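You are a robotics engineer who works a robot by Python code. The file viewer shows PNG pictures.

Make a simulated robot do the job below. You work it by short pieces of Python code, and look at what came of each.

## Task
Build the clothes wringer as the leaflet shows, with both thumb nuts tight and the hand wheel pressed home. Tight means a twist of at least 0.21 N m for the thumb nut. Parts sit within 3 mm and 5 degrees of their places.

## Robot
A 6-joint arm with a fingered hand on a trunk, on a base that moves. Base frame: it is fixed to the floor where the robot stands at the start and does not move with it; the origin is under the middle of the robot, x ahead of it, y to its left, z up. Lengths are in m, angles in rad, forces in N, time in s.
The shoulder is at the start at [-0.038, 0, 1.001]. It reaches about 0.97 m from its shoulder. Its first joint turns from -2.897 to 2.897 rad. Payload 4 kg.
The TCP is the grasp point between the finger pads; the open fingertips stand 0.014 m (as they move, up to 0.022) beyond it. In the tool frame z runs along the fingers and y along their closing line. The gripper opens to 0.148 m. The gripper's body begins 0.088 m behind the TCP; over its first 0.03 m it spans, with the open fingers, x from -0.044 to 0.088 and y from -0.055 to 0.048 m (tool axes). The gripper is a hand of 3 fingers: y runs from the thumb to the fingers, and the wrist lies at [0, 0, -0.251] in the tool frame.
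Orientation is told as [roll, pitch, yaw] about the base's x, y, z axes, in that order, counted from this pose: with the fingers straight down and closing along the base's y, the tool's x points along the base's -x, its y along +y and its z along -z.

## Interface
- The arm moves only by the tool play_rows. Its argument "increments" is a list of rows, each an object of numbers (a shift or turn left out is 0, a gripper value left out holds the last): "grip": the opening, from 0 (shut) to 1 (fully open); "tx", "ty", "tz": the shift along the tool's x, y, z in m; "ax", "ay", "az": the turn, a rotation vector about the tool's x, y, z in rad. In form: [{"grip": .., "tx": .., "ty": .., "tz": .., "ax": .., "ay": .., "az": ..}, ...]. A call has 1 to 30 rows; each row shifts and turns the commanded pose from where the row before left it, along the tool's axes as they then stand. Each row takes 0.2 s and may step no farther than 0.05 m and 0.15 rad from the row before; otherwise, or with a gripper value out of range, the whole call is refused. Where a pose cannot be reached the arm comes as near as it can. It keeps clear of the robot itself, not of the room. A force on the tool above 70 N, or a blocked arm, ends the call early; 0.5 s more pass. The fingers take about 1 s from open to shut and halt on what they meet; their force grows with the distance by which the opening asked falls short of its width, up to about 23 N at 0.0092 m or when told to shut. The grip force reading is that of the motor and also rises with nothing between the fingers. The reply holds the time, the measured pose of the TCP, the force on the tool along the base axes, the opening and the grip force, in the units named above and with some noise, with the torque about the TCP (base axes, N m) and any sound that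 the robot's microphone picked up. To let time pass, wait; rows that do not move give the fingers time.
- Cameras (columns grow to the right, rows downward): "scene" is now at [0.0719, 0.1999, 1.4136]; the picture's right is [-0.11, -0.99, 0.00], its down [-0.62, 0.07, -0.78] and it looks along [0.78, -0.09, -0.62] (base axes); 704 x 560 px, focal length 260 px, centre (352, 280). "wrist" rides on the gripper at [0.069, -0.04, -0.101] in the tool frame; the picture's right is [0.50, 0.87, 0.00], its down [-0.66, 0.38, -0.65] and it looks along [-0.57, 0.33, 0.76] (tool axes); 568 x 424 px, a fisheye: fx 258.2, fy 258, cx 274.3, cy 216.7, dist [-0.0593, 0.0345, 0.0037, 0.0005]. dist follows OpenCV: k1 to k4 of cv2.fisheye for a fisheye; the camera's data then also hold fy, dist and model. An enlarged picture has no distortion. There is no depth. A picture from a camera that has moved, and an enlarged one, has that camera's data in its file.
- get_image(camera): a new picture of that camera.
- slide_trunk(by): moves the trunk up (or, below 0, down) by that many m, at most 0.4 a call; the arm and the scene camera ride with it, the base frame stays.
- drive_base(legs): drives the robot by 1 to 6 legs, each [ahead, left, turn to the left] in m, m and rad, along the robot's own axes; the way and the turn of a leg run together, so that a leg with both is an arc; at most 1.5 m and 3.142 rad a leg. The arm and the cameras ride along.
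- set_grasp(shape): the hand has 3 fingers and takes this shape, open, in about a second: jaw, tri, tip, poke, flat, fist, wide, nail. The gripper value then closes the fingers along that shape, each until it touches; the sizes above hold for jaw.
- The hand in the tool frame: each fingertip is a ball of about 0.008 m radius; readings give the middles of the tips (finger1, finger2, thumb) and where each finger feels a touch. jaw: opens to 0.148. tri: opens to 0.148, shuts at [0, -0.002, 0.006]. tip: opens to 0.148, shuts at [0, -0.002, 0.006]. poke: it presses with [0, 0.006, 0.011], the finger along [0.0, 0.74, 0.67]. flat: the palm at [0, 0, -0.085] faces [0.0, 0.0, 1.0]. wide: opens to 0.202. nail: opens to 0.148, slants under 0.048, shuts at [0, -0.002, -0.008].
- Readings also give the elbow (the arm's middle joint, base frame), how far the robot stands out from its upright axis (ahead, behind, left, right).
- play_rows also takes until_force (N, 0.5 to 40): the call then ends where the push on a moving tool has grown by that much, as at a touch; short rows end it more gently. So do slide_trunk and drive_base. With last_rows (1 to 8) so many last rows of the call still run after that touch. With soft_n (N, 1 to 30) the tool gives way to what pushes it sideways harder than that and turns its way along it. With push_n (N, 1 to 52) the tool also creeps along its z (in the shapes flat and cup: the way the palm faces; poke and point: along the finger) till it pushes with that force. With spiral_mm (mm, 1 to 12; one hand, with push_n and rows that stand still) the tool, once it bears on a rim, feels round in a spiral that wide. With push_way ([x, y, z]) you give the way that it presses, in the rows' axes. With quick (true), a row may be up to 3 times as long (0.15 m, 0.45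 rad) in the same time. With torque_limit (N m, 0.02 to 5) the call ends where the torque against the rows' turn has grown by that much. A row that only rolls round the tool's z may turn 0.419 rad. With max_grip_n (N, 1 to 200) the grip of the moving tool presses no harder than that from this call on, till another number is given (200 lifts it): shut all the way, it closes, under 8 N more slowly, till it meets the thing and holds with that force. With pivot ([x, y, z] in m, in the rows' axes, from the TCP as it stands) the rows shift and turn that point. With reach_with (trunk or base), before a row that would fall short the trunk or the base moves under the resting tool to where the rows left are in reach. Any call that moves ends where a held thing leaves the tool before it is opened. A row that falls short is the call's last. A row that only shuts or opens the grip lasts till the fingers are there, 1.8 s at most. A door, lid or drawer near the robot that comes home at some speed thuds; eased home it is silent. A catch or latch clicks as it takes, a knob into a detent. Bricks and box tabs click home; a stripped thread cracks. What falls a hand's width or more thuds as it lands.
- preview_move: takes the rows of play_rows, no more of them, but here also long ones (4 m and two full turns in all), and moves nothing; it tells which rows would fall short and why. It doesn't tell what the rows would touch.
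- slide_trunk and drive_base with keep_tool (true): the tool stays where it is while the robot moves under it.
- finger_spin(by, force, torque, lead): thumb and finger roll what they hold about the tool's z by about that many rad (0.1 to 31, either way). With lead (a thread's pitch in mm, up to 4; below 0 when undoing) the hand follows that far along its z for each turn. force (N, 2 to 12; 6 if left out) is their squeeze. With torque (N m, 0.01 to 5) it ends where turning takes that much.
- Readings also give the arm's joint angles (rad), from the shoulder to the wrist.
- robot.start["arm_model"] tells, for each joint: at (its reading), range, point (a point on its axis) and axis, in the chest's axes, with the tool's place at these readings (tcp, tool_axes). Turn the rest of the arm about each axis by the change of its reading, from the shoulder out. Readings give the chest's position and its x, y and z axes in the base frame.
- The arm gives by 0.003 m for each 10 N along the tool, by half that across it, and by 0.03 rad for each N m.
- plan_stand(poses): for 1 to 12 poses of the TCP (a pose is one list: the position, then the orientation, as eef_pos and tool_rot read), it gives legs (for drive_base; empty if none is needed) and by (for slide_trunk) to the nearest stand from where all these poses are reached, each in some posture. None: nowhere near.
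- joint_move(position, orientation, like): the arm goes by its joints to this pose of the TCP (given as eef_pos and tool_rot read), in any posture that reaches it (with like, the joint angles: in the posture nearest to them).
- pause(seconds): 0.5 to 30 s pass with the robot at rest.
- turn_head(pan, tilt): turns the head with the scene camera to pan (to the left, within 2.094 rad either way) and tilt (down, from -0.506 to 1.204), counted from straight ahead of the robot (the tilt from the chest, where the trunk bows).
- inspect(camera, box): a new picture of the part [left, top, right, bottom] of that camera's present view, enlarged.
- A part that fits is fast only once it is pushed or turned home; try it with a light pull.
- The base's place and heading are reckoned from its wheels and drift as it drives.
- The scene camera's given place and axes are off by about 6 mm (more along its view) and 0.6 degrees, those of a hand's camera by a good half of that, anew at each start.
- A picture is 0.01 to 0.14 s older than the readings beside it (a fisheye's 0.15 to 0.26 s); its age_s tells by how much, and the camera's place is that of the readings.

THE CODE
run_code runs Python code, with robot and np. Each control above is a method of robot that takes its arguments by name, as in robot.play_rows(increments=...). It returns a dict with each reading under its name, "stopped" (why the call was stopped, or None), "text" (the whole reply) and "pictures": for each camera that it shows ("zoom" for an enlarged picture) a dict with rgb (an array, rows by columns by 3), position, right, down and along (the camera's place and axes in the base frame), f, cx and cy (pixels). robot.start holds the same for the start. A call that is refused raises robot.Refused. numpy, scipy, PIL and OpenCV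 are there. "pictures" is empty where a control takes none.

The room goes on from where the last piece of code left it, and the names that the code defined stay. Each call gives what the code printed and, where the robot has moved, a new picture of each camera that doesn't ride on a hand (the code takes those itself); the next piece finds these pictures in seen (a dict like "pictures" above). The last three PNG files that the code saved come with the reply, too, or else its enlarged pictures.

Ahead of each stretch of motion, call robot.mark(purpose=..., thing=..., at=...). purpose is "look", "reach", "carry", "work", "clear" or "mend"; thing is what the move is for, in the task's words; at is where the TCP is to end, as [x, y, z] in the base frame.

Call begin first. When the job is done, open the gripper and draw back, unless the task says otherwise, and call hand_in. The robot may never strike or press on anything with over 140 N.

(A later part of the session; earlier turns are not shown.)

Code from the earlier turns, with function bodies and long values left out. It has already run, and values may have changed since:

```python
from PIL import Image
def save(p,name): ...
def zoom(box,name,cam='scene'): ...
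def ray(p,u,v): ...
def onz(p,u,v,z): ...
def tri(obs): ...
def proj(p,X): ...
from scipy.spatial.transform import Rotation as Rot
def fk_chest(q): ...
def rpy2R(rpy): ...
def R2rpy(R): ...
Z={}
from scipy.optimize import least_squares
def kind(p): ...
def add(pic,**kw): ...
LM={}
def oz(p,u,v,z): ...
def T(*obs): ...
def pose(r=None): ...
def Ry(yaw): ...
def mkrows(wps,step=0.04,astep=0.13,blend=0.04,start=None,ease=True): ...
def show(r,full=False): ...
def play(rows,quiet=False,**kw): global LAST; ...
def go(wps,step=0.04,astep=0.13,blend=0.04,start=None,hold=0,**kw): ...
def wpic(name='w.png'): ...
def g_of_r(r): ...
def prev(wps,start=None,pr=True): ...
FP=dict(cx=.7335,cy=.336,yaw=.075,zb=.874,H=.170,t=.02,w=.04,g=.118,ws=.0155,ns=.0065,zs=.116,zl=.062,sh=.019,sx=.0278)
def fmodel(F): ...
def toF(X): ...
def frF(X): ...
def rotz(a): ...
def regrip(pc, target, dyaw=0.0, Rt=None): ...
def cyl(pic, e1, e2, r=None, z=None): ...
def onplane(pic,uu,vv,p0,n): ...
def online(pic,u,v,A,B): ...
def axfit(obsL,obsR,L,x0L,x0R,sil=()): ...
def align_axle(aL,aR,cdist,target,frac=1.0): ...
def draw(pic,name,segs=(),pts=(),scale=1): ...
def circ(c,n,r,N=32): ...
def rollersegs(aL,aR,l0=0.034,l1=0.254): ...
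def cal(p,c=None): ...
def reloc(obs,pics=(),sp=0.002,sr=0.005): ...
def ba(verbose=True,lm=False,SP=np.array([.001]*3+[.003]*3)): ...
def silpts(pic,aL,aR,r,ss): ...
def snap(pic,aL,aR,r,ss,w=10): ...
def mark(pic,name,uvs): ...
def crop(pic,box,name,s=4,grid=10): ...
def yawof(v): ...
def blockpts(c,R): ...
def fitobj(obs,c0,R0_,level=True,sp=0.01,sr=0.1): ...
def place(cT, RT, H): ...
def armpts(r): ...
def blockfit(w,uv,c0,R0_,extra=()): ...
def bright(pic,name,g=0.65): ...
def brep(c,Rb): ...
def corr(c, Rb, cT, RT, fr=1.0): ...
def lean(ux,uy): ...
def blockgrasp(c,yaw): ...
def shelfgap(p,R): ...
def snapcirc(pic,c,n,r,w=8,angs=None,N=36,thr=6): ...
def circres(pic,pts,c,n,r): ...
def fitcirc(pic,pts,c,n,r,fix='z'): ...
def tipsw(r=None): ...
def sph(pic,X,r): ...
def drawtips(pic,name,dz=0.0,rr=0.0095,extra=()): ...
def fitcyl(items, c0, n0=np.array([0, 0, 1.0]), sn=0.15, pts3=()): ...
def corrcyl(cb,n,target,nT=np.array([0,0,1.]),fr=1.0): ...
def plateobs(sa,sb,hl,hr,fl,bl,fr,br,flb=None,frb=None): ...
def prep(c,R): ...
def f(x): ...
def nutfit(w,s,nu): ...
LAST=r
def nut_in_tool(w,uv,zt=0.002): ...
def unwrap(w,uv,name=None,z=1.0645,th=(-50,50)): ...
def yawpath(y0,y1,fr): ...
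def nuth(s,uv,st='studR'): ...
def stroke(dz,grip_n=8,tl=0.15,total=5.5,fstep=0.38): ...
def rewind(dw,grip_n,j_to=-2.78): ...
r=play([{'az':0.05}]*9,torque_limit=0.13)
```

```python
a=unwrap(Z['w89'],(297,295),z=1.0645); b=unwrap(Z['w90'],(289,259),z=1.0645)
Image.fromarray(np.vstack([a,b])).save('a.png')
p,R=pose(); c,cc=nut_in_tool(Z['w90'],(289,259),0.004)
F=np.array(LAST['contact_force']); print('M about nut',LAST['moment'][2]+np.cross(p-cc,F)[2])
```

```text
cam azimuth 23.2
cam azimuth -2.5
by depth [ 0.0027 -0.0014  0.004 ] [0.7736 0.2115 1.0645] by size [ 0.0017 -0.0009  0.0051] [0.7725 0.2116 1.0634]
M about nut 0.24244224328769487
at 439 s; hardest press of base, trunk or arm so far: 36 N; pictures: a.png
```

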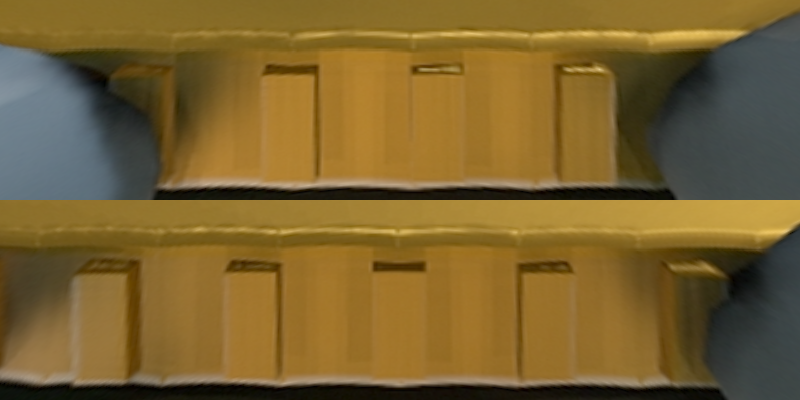

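```python
r=rewind([-0.0005,-0.0006,0.0018],200,j_to=1.75)
Z['w91']=zoom([234,165,314,245],'a.png','wrist'); bright(Z['w91'],'a.png',0.7)
r=play([{'az':0.07}]*6+[{'az':0.05}]*6,torque_limit=0.30)
Z['w92']=zoom([234,165,314,245],'b.png','wrist'); bright(Z['w92'],'b.png',0.7)
```

```text
t 443.9 pos [0.7735, 0.2111, 1.0697] rot [-0.003, -0.001, -2.702] F [-0.1, -1.0, -0.5] M [-0.01, 0.02, -0.07] open 0.0235 gf 22.8  
    fingertips: [[0.015, 0.0103, 0.0044], [-0.0149, 0.0091, 0.005], [0.0004, -0.0181, 0.0048]]
    touch: [[0.0119, 0.0063, 0.0055], [-0.0128, 0.0059, 0.0047], [0.001, -0.0133, 0.0046]]
    joint angles: [-0.592, 0.18, 0.0, 1.728, -0.093, 1.107, 1.758]
    joints allow a turn about the tool's z of: [1.222, -4.712]
    hardest press of base, trunk or arm so far: 36 N
    stops so far: 1
t 446.9 pos [0.7719, 0.2117, 1.069] rot [-0.004, -0.009, 3.127] F [0.9, -2.5, -0.1] M [-0.01, -0.02, 0.32] open 0.0229 gf 22.7 STOP stopped in row 8: the torque grew by the amount asked; the commanded pose is now the measured one
    fingertips: [[0.0139, 0.0102, 0.0039], [-0.0158, 0.0099, 0.0052], [0.0, -0.0198, 0.0049]]
    touch: [[0.0097, 0.007, 0.0049], [-0.0118, 0.0059, 0.005], [0.0011, -0.0142, 0.0057]]
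    joint angles: [-0.588, 0.182, 0.0, 1.728, -0.087, 1.11, 2.201]
    joints allow a turn about the tool's z of: [0.698, -5.236]
    hardest press of base, trunk or arm so far: 36 N
    stops so far: 1
    stopped in row 8: the torque grew by the amount asked; the commanded pose is now the measured one
at 447 s; hardest press of base, trunk or arm so far: 36 N; pictures: scene, a.png, b.png
```

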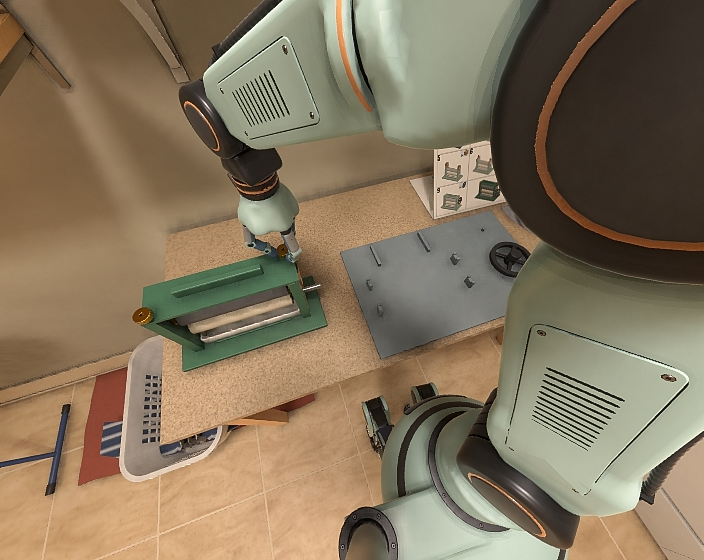

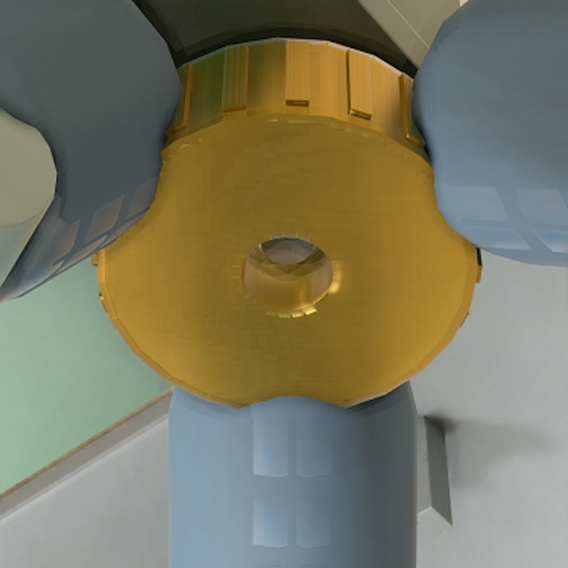

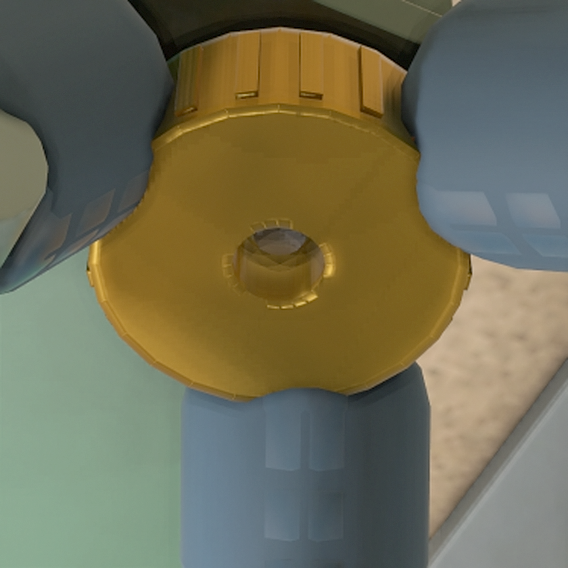

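```python
a=unwrap(Z['w91'],(288,276),z=1.0645); b=unwrap(Z['w92'],(280,266),z=1.0645)
Image.fromarray(np.vstack([a,b])).save('c.png')
Z['s93']=zoom([335,225,495,335],'a.png'); bright(Z['s93'],'a.png',0.9)
bright(Z['s60n'],'b.png',0.55)
```

```text
cam azimuth 54.2
cam azimuth 27.8
at 447 s; hardest press of base, trunk or arm so far: 36 N; pictures: c.png, a.png, b.png
```

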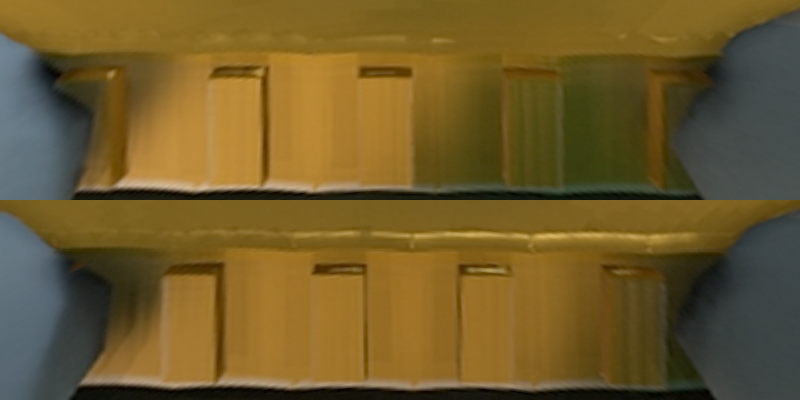

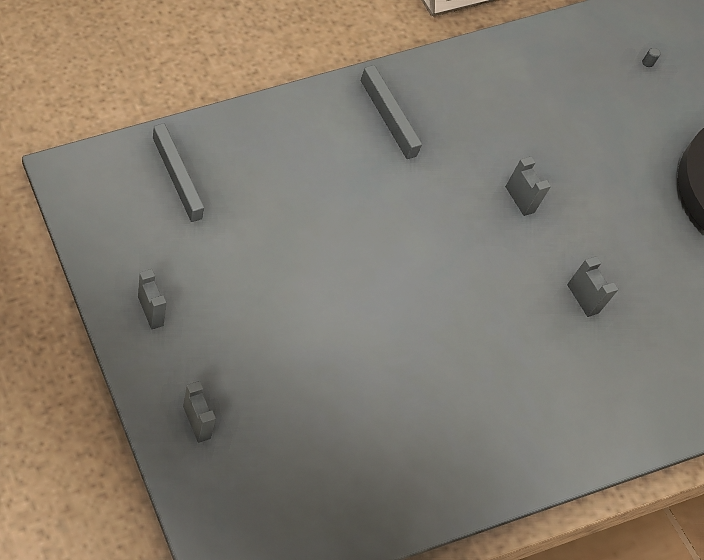

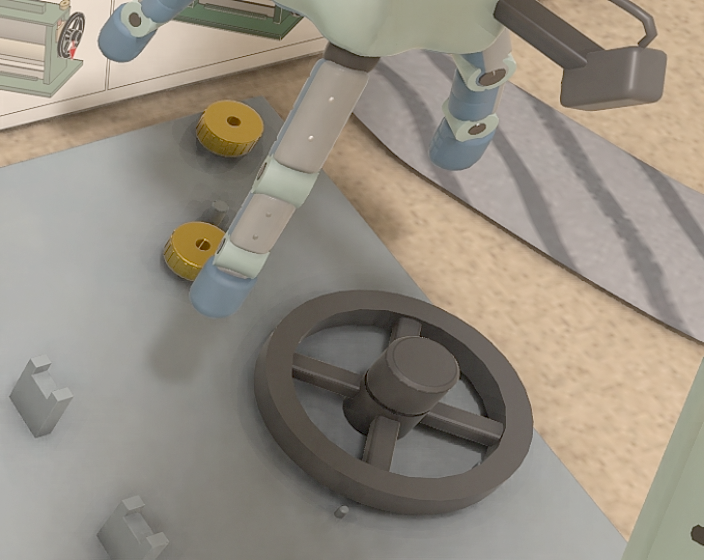

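```python
s=Z['s93']; zm=0.8646
def vert(s,bot,top):
    b=oz(s,*bot,zm); o,d=ray(cal(s),*top); t=((b-o)[:2]@d[:2])/(d[:2]@d[:2]); return b.round(4),round((o+t*d)[2],4)
for nm,bt in dict(c1=((152,329),(152,306)),c1b=((164,326),(165,303)),c2=((199,441),(201,420)),c3=((526,215),(539,190)),c4=((590,317),(606,293)),bar1=((193,221),(191,211))).items(): print(nm,vert(s,*bt))
print('c1 far',oz(s,140,273,0.89),'c2 far',oz(s,187,385,0.89),'c3 far',oz(s,521,160,0.89))
for yy in (-0.18,-0.25,-0.3,-0.35,-0.4,-0.45,-0.5): print(frF([0,yy,0.065]).round(4))
s=Z['s60n']; kc=oz(s,422,362,0.9027); print(kc)
pts=snapcirc(s,kc,[0,0,1],0.013,w=5); print(fitcirc(s,pts,kc,[0,0,1],0.013))
C=lambda z,r:circ([kc[0],kc[1],z],[0,0,1],r,48)
ss=dict(s); ss['rgb']=(255*(s['rgb']/255.)**0.55).astype(np.uint8)
draw(ss,'a.png',segs=[C(0.9027,0.014),C(0.885,0.014),C(0.881,0.055),C(0.869,0.055),C(0.881,0.045),C(0.8646,0.014)],scale=2)
im=Image.open('a.png').crop((480,540,1120,1060)).resize((1280,1040),Image.LANCZOS); im.save('a.png')
```

```text
c1 (array([0.7381, 0.0361, 0.8646]), np.float64(0.8934))
c1b (array([0.7382, 0.0286, 0.8646]), np.float64(0.8933))
c2 (array([0.6626, 0.0308, 0.8646]), np.float64(0.8945))
c3 (array([ 0.7547, -0.2156,  0.8646]), np.float64(0.8917))
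c4 (array([ 0.6779, -0.2204,  0.8646]), np.float64(0.8925))
bar1 (array([ 0.805 , -0.0109,  0.8646]), np.float64(0.8756))
c1 far [0.76338084 0.03729921 0.89      ] c2 far [0.68709647 0.03222139 0.89      ] c3 far [ 0.78003599 -0.21518244  0.89      ]
[0.7496 0.1584 0.9346]
[0.7545 0.0885 0.9346]
[0.758  0.0387 0.9346]
[ 0.7616 -0.0112  0.9346]
[ 0.7651 -0.0611  0.9346]
[ 0.7686 -0.111   0.9346]
[ 0.7722 -0.1608  0.9346]
[ 0.7278596  -0.36823149  0.9027    ]
(array([ 0.72746528, -0.36790969,  0.9027    ]), np.float64(0.014657973423592452))
at 447 s; hardest press of base, trunk or arm so far: 36 N; pictures: a.png
```

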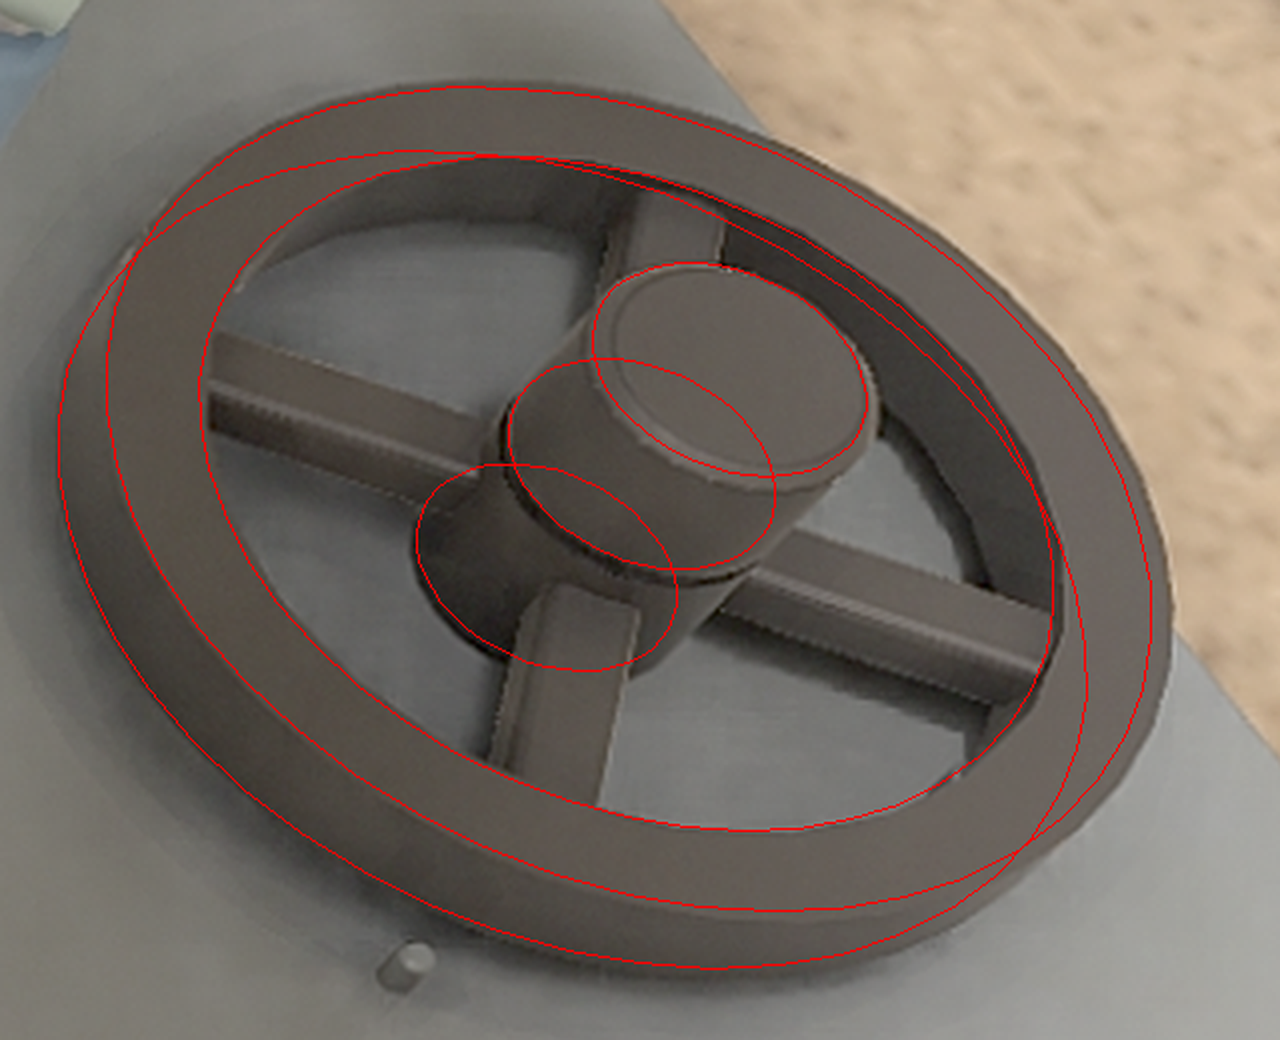

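```python
s=Z['s60n']
for uv in ((296,360),(502,428),(378,470),(410,320)):
    q=oz(s,*uv,0.878); print(np.degrees(np.arctan2(q[1]-kc[1],q[0]-kc[0])).round(1),np.hypot(*(q-kc)[:2]).round(4))
TL=np.radians(15)
def Rpick(uaz):
    return rotz(np.radians(uaz-90))@Rot.from_rotvec([-TL,0,0]).as_matrix()@Ry(np.pi)
Rfin=rotz(FP['yaw'])@Rot.from_rotvec([np.pi/2-TL,0,0]).as_matrix()@Ry(np.pi)
print(Rpick(90).round(3)); print(Rfin.round(3))
print(robot.start['arm_model'])
```

```text
48.3 0.0417
-127.6 0.0462
140.9 0.0431
-41.4 0.0458
[[ 1.    -0.     0.   ]
 [-0.    -0.966 -0.259]
 [ 0.     0.259 -0.966]]
[[ 0.998  0.018 -0.068]
 [ 0.071 -0.258  0.964]
 [-0.    -0.966 -0.259]]
{'at': [0.58573, -0.18239, 0.0, 1.56678, 0.10873, 1.59157, -2.14536], 'range': [[-2.86234, 2.86234], [-1.46608, 2.05949], [0.0, 0.0], [0.03491, 2.56563], [-2.86234, 2.86234], [-2.00713, 2.00713], [-3.00197, 3.00197]], 'point': [[0.03, 0.0, -0.1675], [0.03, 0.0, 0.0], [0.013, 0.0113, 0.1105], [0.0046, 0.0169, 0.3751], [0.0893, -0.0393, 0.4329], [0.2817, -0.167, 0.4765], [0.2955, -0.167, 0.4078]], 'axis': [[0.0, 0.0, -1.0], [0.5528, 0.8333, 0.0], [0.0, 0.0, 0.0], [0.5528, 0.8333, 0.0], [0.8189, -0.5433, 0.1852], [0.5328, 0.8395, 0.1067], [0.1963, 0.0, -0.9805]], 'slides': [False, False, False, False, False, False, False], 'tcp': [0.3309, -0.167, 0.2307], 'tool_axes': [[-0.9805, -0.0002, -0.1963], [-0.0002, 1.0, 0.0], [0.1963, 0.0, -0.9805]]}
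at 447 s; hardest press of base, trunk or arm so far: 36 N; pictures: none, as the robot has not moved
```

```python
RPk=Rpick(94)
kn=np.array([0.7268,-0.3660,0.8945])
pPk=kn-RPk[:,2]*0.0055
p,R=pose()
def Rmid(fr): return rotz(FP['yaw'])@Rot.from_rotvec([np.pi/2*fr-TL,0,0]).as_matrix()@Ry(np.pi)
pPre=frF([0,-0.222,0.065])-Rfin[:,2]*0.0055
pEnd=frF([0,-0.178,0.065])-Rfin[:,2]*0.0055
reach=[(p+[0,-0.002,0.04],R,0.3),([0.765,0.10,1.115],Ry(np.pi),0.3),([0.735,-0.30,1.0],RPk,0.32),(pPk+[0,0,0.045],RPk,0.32)]
carry=[(pPk+[0,0,0.05],RPk),([0.745,-0.22,1.0],Rmid(0.35)),([0.757,0.03,0.995],Rmid(0.9)),(pPre+[0.002,-0.02,0.012],Rfin),(pPre,Rfin)]
t=prev(reach+[(pPk,RPk)]+carry+[(pEnd,Rfin)]); print(t); print(pPk,pPre,pEnd)
```

```text
every row is in reach
every row is in reach
fingertips at the last pose, as now bent (base frame): [[0.764, 0.157, 0.925], [0.735, 0.156, 0.924], [0.749, 0.165, 0.952]]
[ 0.7267007  -0.36457996  0.89981259] [0.75291416 0.11117077 0.93606948] [0.74980881 0.15506105 0.93606948]
at 447 s; hardest press of base, trunk or arm so far: 36 N; pictures: scene
```

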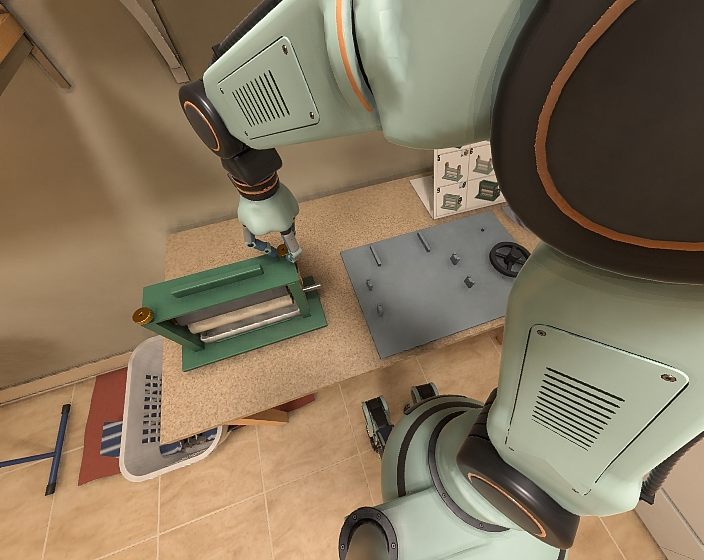

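```python
robot.mark(purpose='clear',thing='thumb nut',at=[0.772,0.21,1.11])
r=play([{'grip':0.3}])
p,R=pose()
robot.mark(purpose='reach',thing='hand wheel',at=[round(float(x),3) for x in pPk])
reach[0]=(p+[0,-0.002,0.04],R,0.3)
r=go(reach,step=0.045,blend=0.04,hold=2)
Z['w94']=zoom([164,65,384,285],'a.png','wrist'); bright(Z['w94'],'a.png',0.55)
Z['s94']=zoom([125,235,335,375],'b.png')
Z['s94n']=zoom([475,215,555,295],'c.png'); bright(Z['s94n'],'c.png',0.6)
```

```text
t 448.5 pos [0.7724, 0.2118, 1.0679] rot [-0.003, -0.008, 3.12] F [0.5, -0.3, 0.1] M [0.02, 0.03, -0.01] open 0.0452 gf 0.0  
    mean force: [-0.05, -0.44, 0.03]
    fingertips: [[0.027, 0.0147, 0.0064], [-0.0257, 0.0148, 0.0053], [0.0, -0.0294, 0.006]]
    joint angles: [-0.588, 0.183, 0.0, 1.728, -0.087, 1.108, 2.211]
    joints allow a turn about the tool's z of: [0.698, -5.236]
    hardest press of base, trunk or arm so far: 36 N
    stops so far: 1
t 452.2 pos [0.7253, -0.3648, 0.9469] rot [0.26, 0.0, -3.074] F [-0.2, -0.1, -0.4] M [-0.02, -0.01, -0.03] open 0.047 gf 0.0  
    mean force: [0.32, -0.16, -0.13]
    fingertips: [[0.027, 0.0158, 0.0059], [-0.0268, 0.0163, 0.0069], [-0.0001, -0.0313, 0.0058]]
    joint angles: [0.665, 0.298, 0.0, 1.997, -0.188, 0.559, 1.002]
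    joints allow a turn about the tool's z of: [1.92, -4.014]
    hardest press of base, trunk or arm so far: 36 N
    stops so far: 1
   err mm [-1.4 -0.2  2.1] rot mrad [ 1.8  0.1 -2.2]
at 452 s; hardest press of base, trunk or arm so far: 36 N; pictures: scene, a.png, b.png, c.png
```

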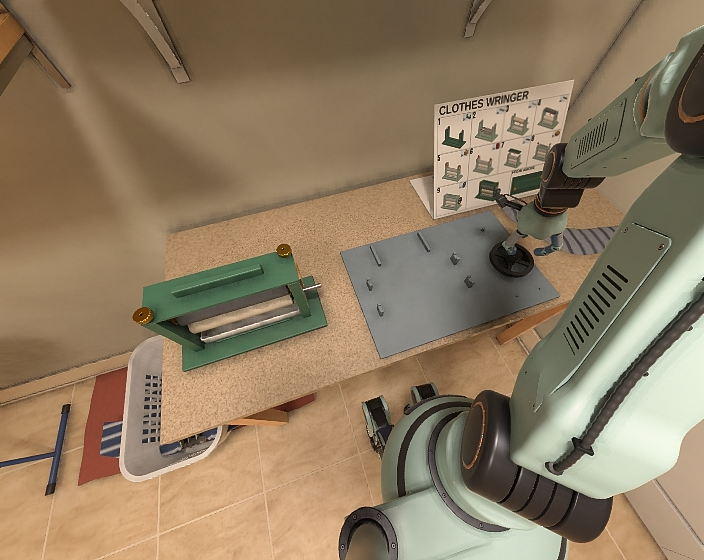

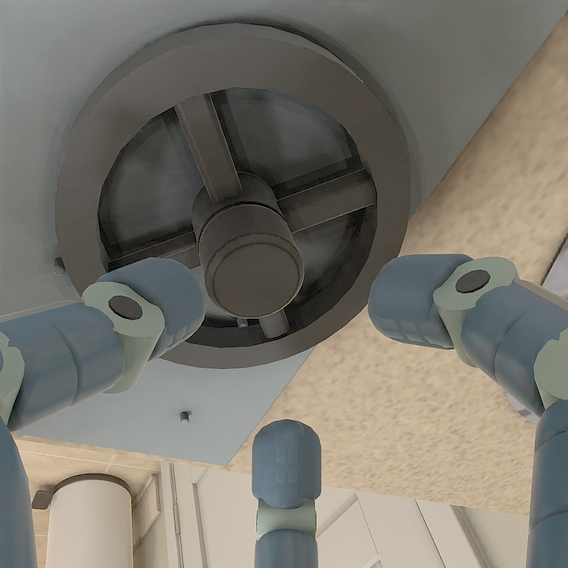

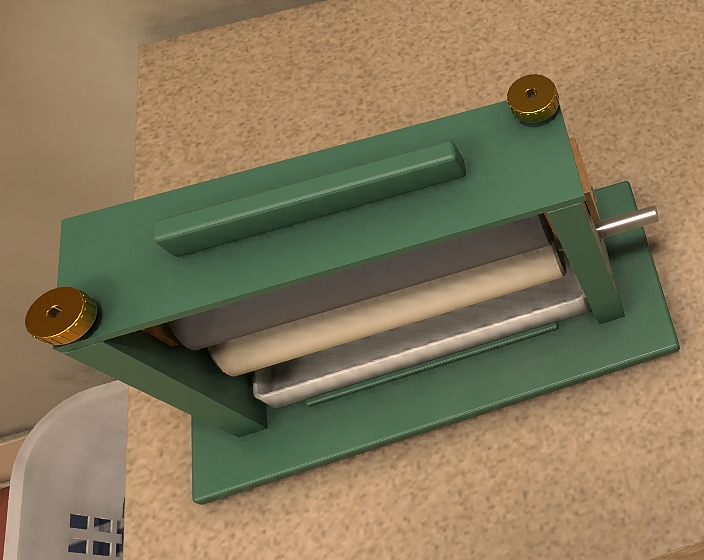

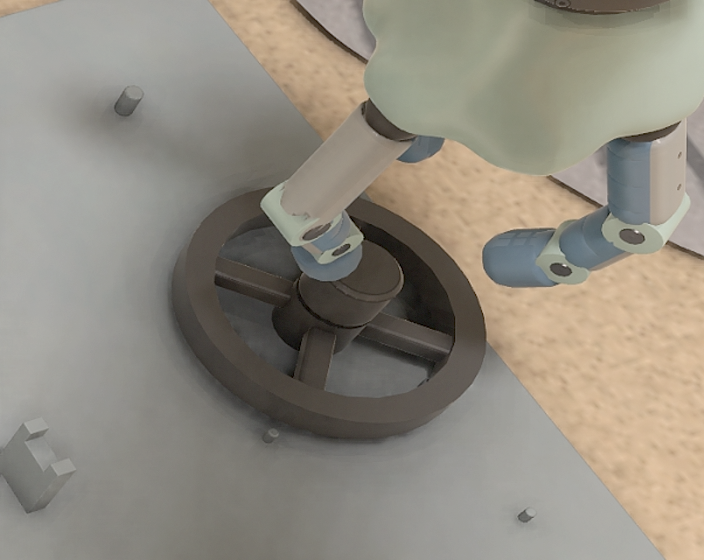

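```python
w=Z['w94']; s=Z['s94n']; p,R=pose()
def gam(pic,g=0.55):
    q=dict(pic); q['rgb']=(255*(pic['rgb']/255.)**g).astype(np.uint8); return q
wg=gam(w); sg=gam(s)
c=oz(w,252,278,0.9040); print('knob wrist',c)
cs=np.array([0.7275,-0.368,0.881])
pts=snapcirc(sg,cs,[0,0,1],0.0562,w=5,angs=np.arange(100,261,10)); pts2=snapcirc(sg,cs,[0,0,1],0.0455,w=5,angs=np.arange(-70,71,10))
print('scene outer',fitcirc(s,pts,cs,[0,0,1],0.056),'inner',fitcirc(s,pts2,cs,[0,0,1],0.0455))
for z in (0.880,0.8825,0.885):
    cw=np.array([c[0],c[1],z]); po=snapcirc(wg,cw,[0,0,1],0.056,w=7,angs=list(np.arange(50,100,6))+list(np.arange(150,200,6))+list(np.arange(250,340,6))); pi=snapcirc(wg,cw,[0,0,1],0.0455,w=6,angs=np.arange(-70,71,7))
    print(z,fitcirc(w,po,cw,[0,0,1],0.056),fitcirc(w,pi,cw,[0,0,1],0.0455))
C=lambda z,r:circ([c[0],c[1],z],[0,0,1],r,48)
draw(wg,'a.png',segs=[C(0.904,0.013),C(0.886,0.015),C(0.8825,0.056),C(0.8825,0.0455),C(0.8705,0.056),C(0.866,0.015)],scale=2)
```

```text
knob wrist [ 0.72538093 -0.36548873  0.904     ]
scene outer (array([ 0.72760422, -0.36920345,  0.881     ]), np.float64(0.05628408198117011)) inner (array([ 0.72773685, -0.3692226 ,  0.881     ]), np.float64(0.045115555394312834))
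0.88 (array([ 0.72449648, -0.36756069,  0.88      ]), np.float64(0.05739900729724798)) (array([ 0.72506881, -0.36667067,  0.88      ]), np.float64(0.04518216197238044))
0.8825 (array([ 0.72529036, -0.36696755,  0.8825    ]), np.float64(0.05677464629928252)) (array([ 0.72549597, -0.36638051,  0.8825    ]), np.float64(0.04500107151916972))
0.885 (array([ 0.72642888, -0.3658024 ,  0.885     ]), np.float64(0.05592001298252057)) (array([ 0.7263054 , -0.36555556,  0.885     ]), np.float64(0.044433967744746596))
at 452 s; hardest press of base, trunk or arm so far: 36 N; pictures: a.png
```

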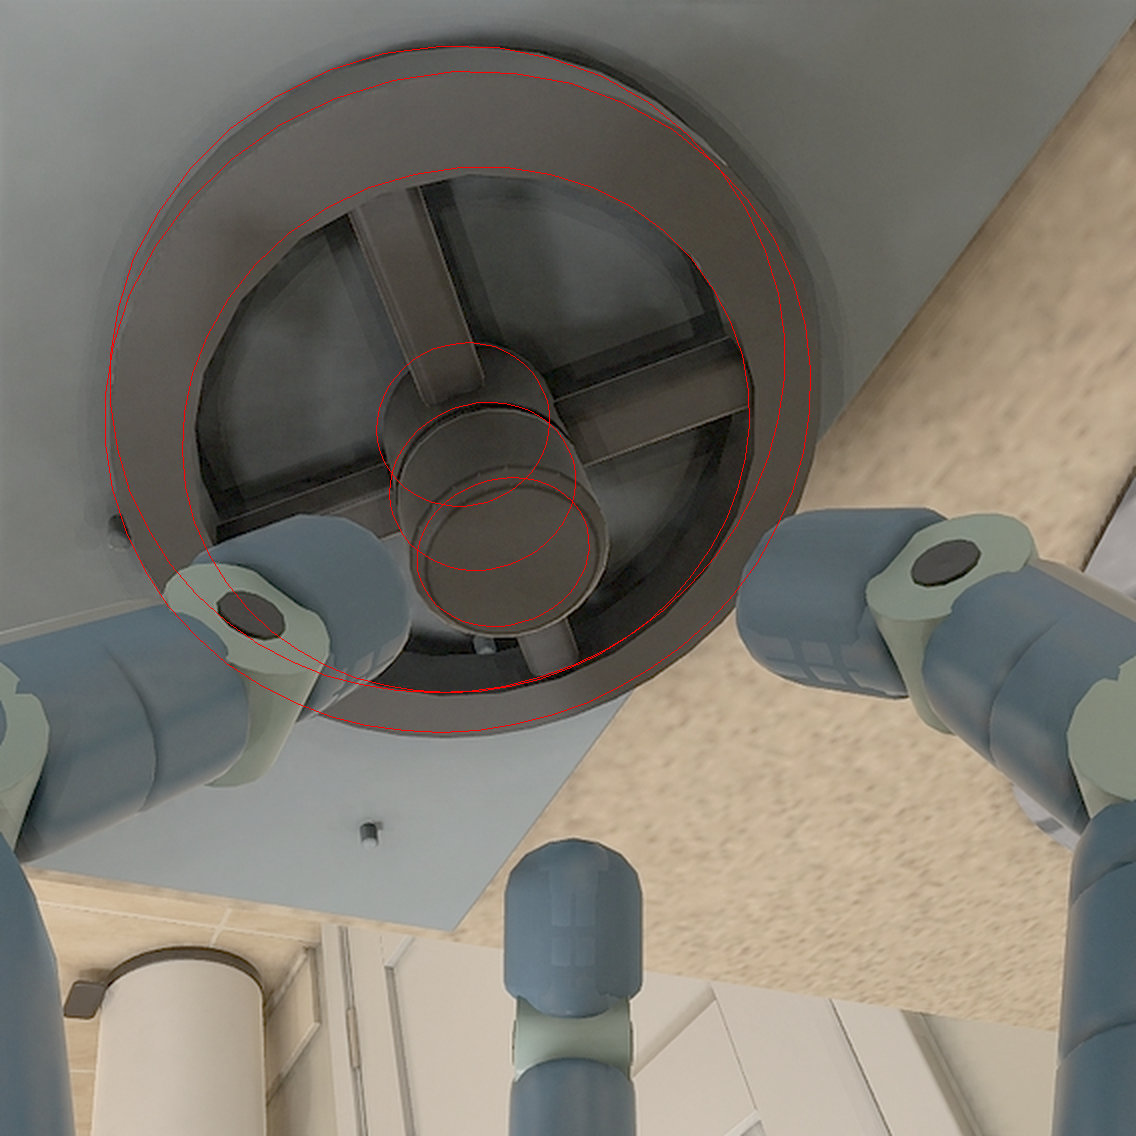

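```python
kn=np.array([0.7255,-0.3664,0.8950]); pPk=kn-RPk[:,2]*0.0055
r=go([(pPk+[0,0,0.018],RPk,0.3),(pPk,RPk,0.29)],step=0.01,blend=0.0,hold=2,until_force=5)
Z['w95']=zoom([164,85,384,305],'a.png','wrist'); bright(Z['w95'],'a.png',0.55)
Z['s95']=zoom([485,230,545,290],'c.png'); bright(Z['s95'],'c.png',0.6)
print([t.round(4) for t in tipsw()])
```

```text
t 454.7 pos [0.7245, -0.3652, 0.8986] rot [0.262, 0.0, -3.074] F [0.0, 0.8, -0.7] M [0.02, -0.01, -0.01] open 0.0429 gf 0.1  
    mean force: [-0.18, 0.16, 0.07]
    fingertips: [[0.0259, 0.0144, 0.006], [-0.0257, 0.0143, 0.0052], [-0.0002, -0.0288, 0.0057]]
    joint angles: [0.653, 0.391, 0.0, 2.025, -0.244, 0.442, 1.073]
    joints allow a turn about the tool's z of: [1.92, -4.014]
    hardest press of base, trunk or arm so far: 36 N
    stops so far: 1
   err mm [-0.9 -0.2 -1.7] rot mrad [-0.2 -0.  -2.2]
[array([ 0.7514, -0.3789,  0.8965]), array([ 0.6999, -0.3821,  0.8973]), array([ 0.7225, -0.3389,  0.8856])]
at 455 s; hardest press of base, trunk or arm so far: 36 N; pictures: scene, a.png, c.png
```

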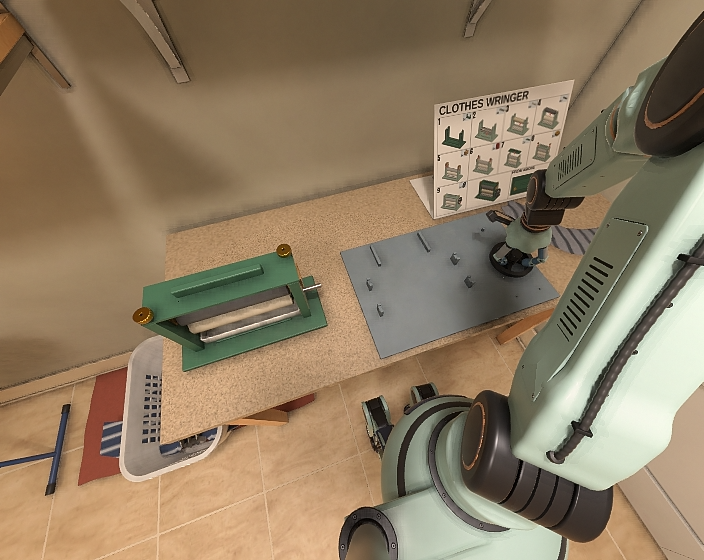

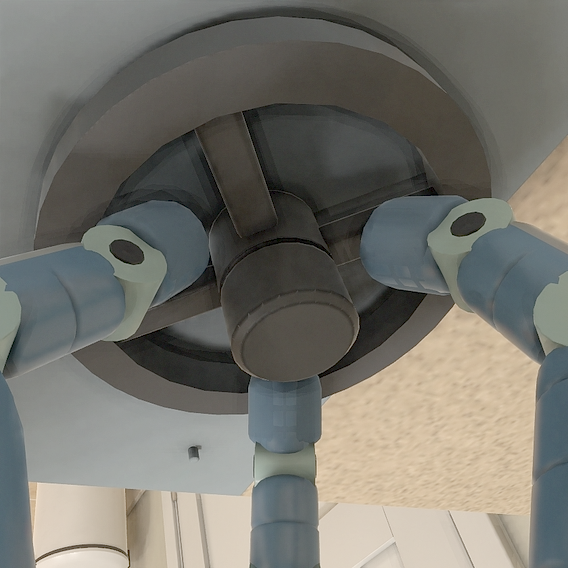

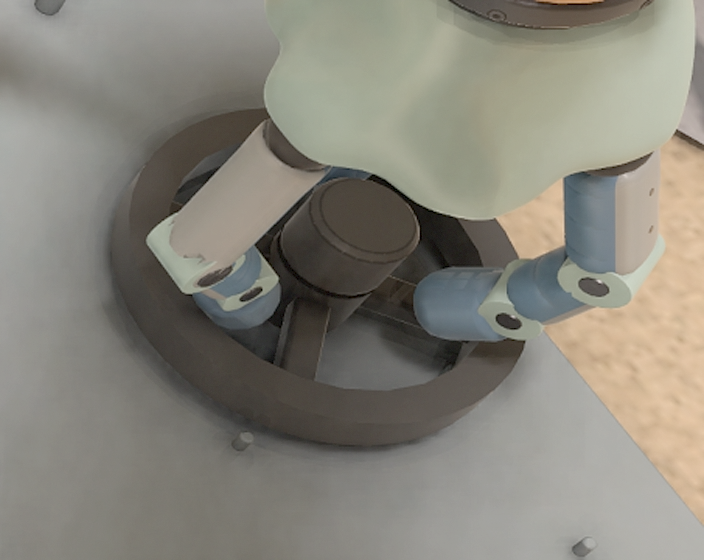

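```python
r=play([{'grip':0.0},{}],max_grip_n=20)
Z['w96']=zoom([164,85,384,305],'a.png','wrist'); bright(Z['w96'],'a.png',0.55)
Z['s96']=zoom([485,230,545,290],'c.png'); bright(Z['s96'],'c.png',0.6)
```

```text
t 456.2 pos [0.7244, -0.3651, 0.8984] rot [0.262, 0.0, -3.074] F [0.5, -0.1, 0.3] M [0.03, 0.01, 0.01] open 0.0264 gf 14.5  
    mean force: [0.01, -0.01, 0.06]
    fingertips: [[0.0193, 0.0109, 0.0055], [-0.0171, 0.0087, 0.0056], [-0.0002, -0.0199, 0.0046]]
    touch: [[0.0135, 0.0091, 0.0055], [-0.0126, 0.0074, 0.0051], [0.0008, -0.0151, 0.0058]]
    joint angles: [0.653, 0.391, 0.0, 2.025, -0.244, 0.442, 1.072]
    joints allow a turn about the tool's z of: [1.92, -4.014]
    hardest press of base, trunk or arm so far: 36 N
    stops so far: 1
at 456 s; hardest press of base, trunk or arm so far: 36 N; pictures: scene, a.png, c.png
```

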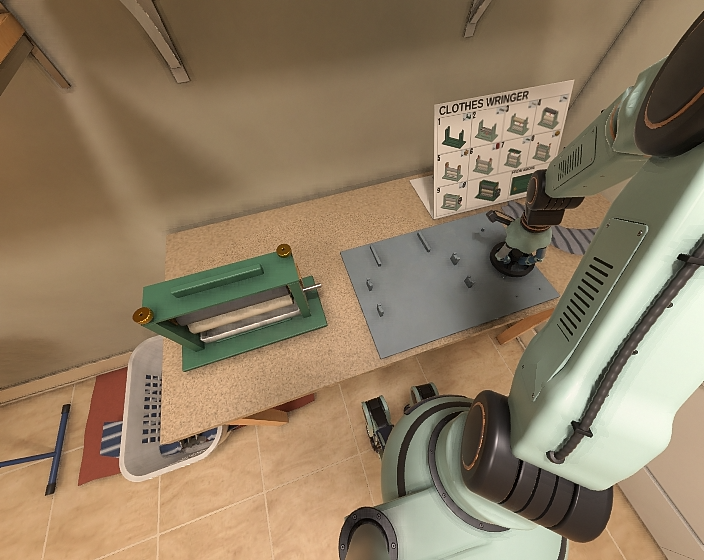

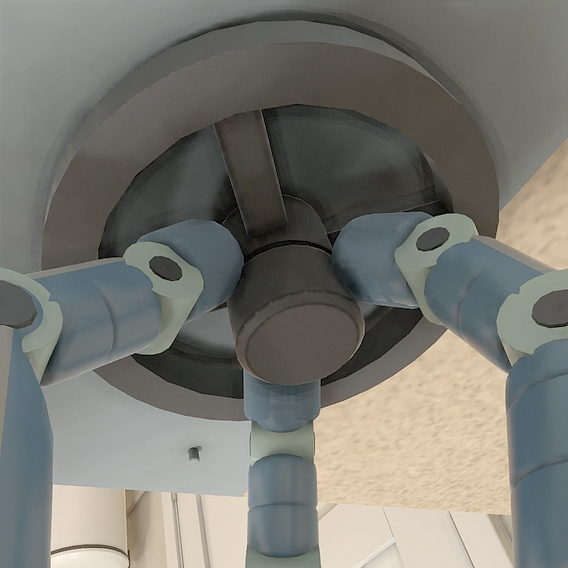

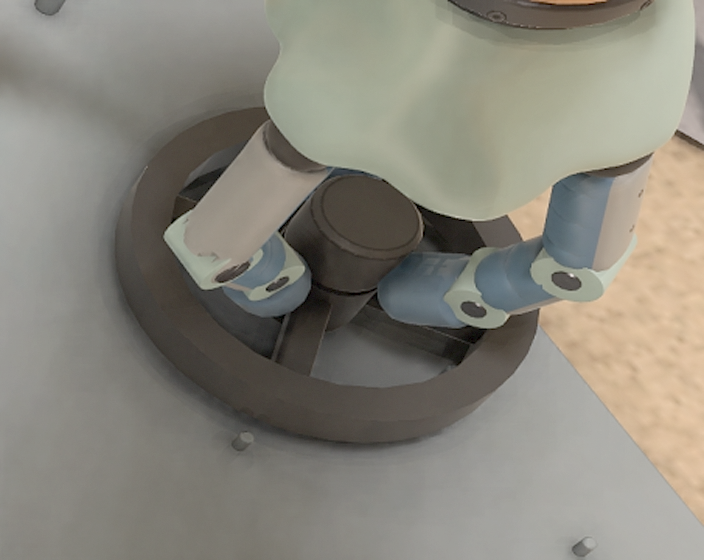

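```python
def wheelfit(pics,c,n,circs,it=(9,5,3),name=None,thr=5):
    c=np.array(c,float); n=np.array(n,float)/np.linalg.norm(n)
    for wd in it:
        obs=[]
        for pic,cl in zip(pics,circs):
            g=gam(pic)
            for h,rr,angs in cl:
                pts=snapcirc(g,c+n*h,n,rr,w=wd,angs=angs,thr=thr)
                if pts: obs.append((pic,pts,h,rr))
        n0=n.copy()
        def P(x): return x[:3],Rot.from_rotvec(x[3:]).as_matrix()@n0
        def f(x):
            cc,nn=P(x); return np.concatenate([circres(pic,pts,cc+nn*h,nn,rr) for pic,pts,h,rr in obs]+[[x[3:]@n0*1e-2]])/2e-4
        sol=least_squares(f,list(c)+[0,0,0],x_scale=[.001]*3+[.02]*3,loss='cauchy'); c,n=P(sol.x)
    p,R=pose(); nt=R.T@n
    print('wheel c',c.round(4),'n',n.round(4),'in tool c',(R.T@(c-p)).round(4),'n',nt.round(3),'tilt deg',np.degrees(np.arccos(-nt[2])).round(1),'res',np.median(np.abs(sol.fun)).round(2),len(sol.fun))
    for i,pic in enumerate(pics):
        draw(gam(pic),'abc'[i]+'.png',segs=[circ(c+n*h,n,rr,64) for h,rr in ((0,0.0563),(0,0.0451),(-0.012,0.0563),(0.0212,0.0135),(0.0035,0.015),(-0.0165,0.015))],scale=1)
    return c,n
A=lambda a,b,s=6:list(np.arange(a,b,s))
wc=[(0,0.0563,A(-75,85)+A(130,160)+A(195,225)),(0,0.0451,A(-60,60)),(-0.012,0.0563,A(-50,50)),(0.0035,0.015,A(-50,50,10))]
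c0=np.array([0.7255,-0.3664,0.883])
c1,n1=wheelfit([Z['w95']],c0,[0,0,1],[wc])
c2,n2=wheelfit([Z['w96']],c1+[0,-0.001,0.001],[0,0.05,1],[wc])
```

```text
wheel c [ 0.7265 -0.3656  0.8836] n [-0.003  -0.0036  1.    ] in tool c [ 0.0021 -0.0032  0.0145] n [-0.003  0.262 -0.965] tilt deg 15.2 res 0.42 79
wheel c [ 0.7267 -0.367   0.8844] n [0.0114 0.0314 0.9994] in tool c [ 0.0022 -0.0016  0.014 ] n [ 0.014  0.229 -0.973] tilt deg 13.3 res 0.41 82
at 456 s; hardest press of base, trunk or arm so far: 36 N; pictures: a.png
```

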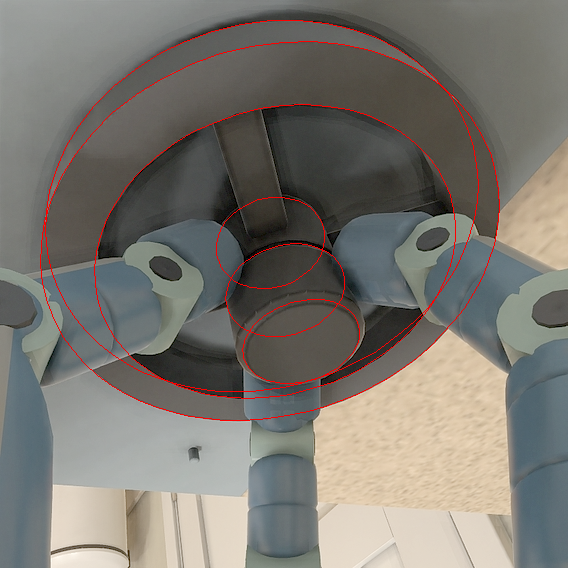

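```python
p,R=pose(); ct=R.T@(c2-p); nt=R.T@n2
yf=rotz(FP['yaw'])@np.array([0,1.,0])
def minrot(a,b):
    ax=np.cross(a,b); s_=np.linalg.norm(ax); return Rot.from_rotvec(ax/s_*np.arctan2(s_,a@b)).as_matrix() if s_>1e-9 else np.eye(3)
def wheelpose(H,R0):
    Rn=minrot(R0@nt,-yf)@R0; return H-Rn@(ct-0.0164*nt),Rn
pH,RH=wheelpose(frF([0,-0.200,0.070]),Rfin)
print(pH,R2rpy(RH),RH[:,2])
robot.mark(purpose='carry',thing='hand wheel',at=[0.75,0.15,0.936])
carry=[(p+[0,0,0.05],R),([0.742,-0.22,1.0],Rmid(0.35)),([0.757,0.02,0.995],Rmid(0.9)),(pH+[0.001,-0.012,0.018],RH),(pH,RH)]
prev(carry)
r=go(carry,step=0.032,astep=0.1,blend=0.05,hold=3)
Z['w97']=zoom([164,85,384,305],'a.png','wrist'); bright(Z['w97'],'a.png',0.55)
Z['s97']=zoom([280,240,370,330],'b.png'); bright(Z['s97'],'b.png',0.6)
```

```text
[0.75076053 0.10793968 0.94126673] [-1.33940204e+00 -2.05929541e-04 -3.08450230e+00] [-0.05558573  0.9717591  -0.22933487]
every row is in reach
t 461.2 pos [0.7516, 0.1067, 0.9406] rot [-1.339, 0.001, -3.082] F [-0.2, 0.1, -0.8] M [-0.04, 0.04, -0.01] open 0.0266 gf 19.9  
    mean force: [-0.07, 0.19, -1.12]
    fingertips: [[0.0192, 0.0123, 0.0059], [-0.0163, 0.0092, 0.0049], [-0.0004, -0.0177, 0.0043]]
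    touch: [[0.0137, 0.0106, 0.0048], [-0.0112, 0.009, 0.0054], [0.0008, -0.0125, 0.0045]]
    joint angles: [0.239, 0.661, 0.0, 2.1, 1.236, 1.445, 0.208]
    joints allow a turn about the tool's z of: [2.793, -3.142]
    hardest press of base, trunk or arm so far: 36 N
    stops so far: 1
   err mm [ 0.8 -1.2 -0.7] rot mrad [-0.3 -1.2  2.5]
at 461 s; hardest press of base, trunk or arm so far: 36 N; pictures: scene, a.png, b.png
```

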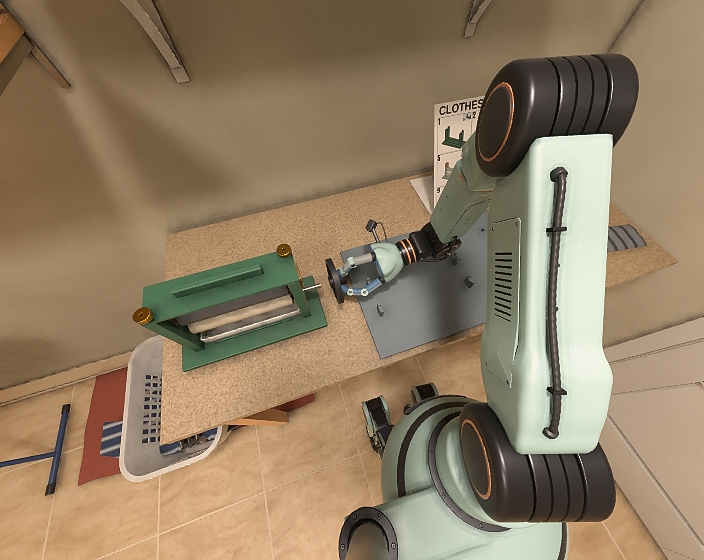

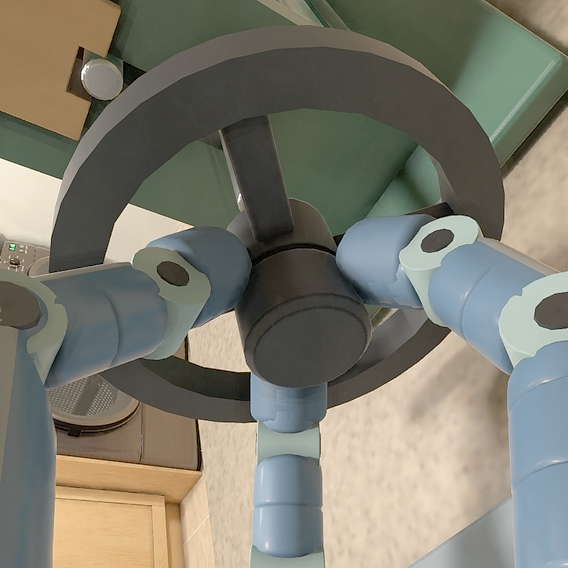

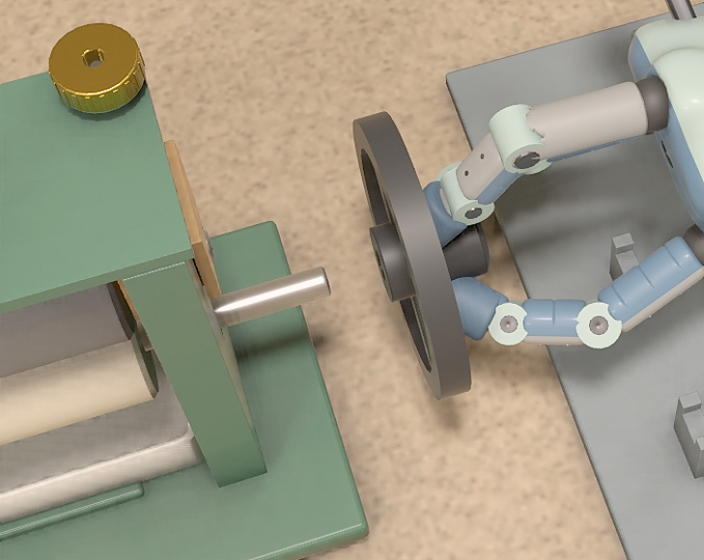

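```python
Z['w97w']=zoom([100,0,440,300],'a.png','wrist')
g=gam(Z['w97w'],0.7)
names=['RB_ob','RB_of','R_of','R_ob','footRo','footRob','pBR']
draw(g,'a.png',pts=[LM[k] for k in names]+[frF([0,-0.1815,0.065])],scale=2)
print({k:proj(cal(g),LM[k])[0].round(0).tolist() for k in names})
Z['s97b']=zoom([300,262,355,308],'b.png'); bright(Z['s97b'],'b.png',0.6)
w=wpic('c.png')
```

```text
{'RB_ob': [123.0, 167.0], 'RB_of': [119.0, 222.0], 'R_of': [111.0, 315.0], 'R_ob': [114.0, 279.0], 'footRo': [317.0, 386.0], 'footRob': [370.0, 316.0], 'pBR': [108.0, 157.0]}
at 461 s; hardest press of base, trunk or arm so far: 36 N; pictures: a.png, b.png, c.png
```

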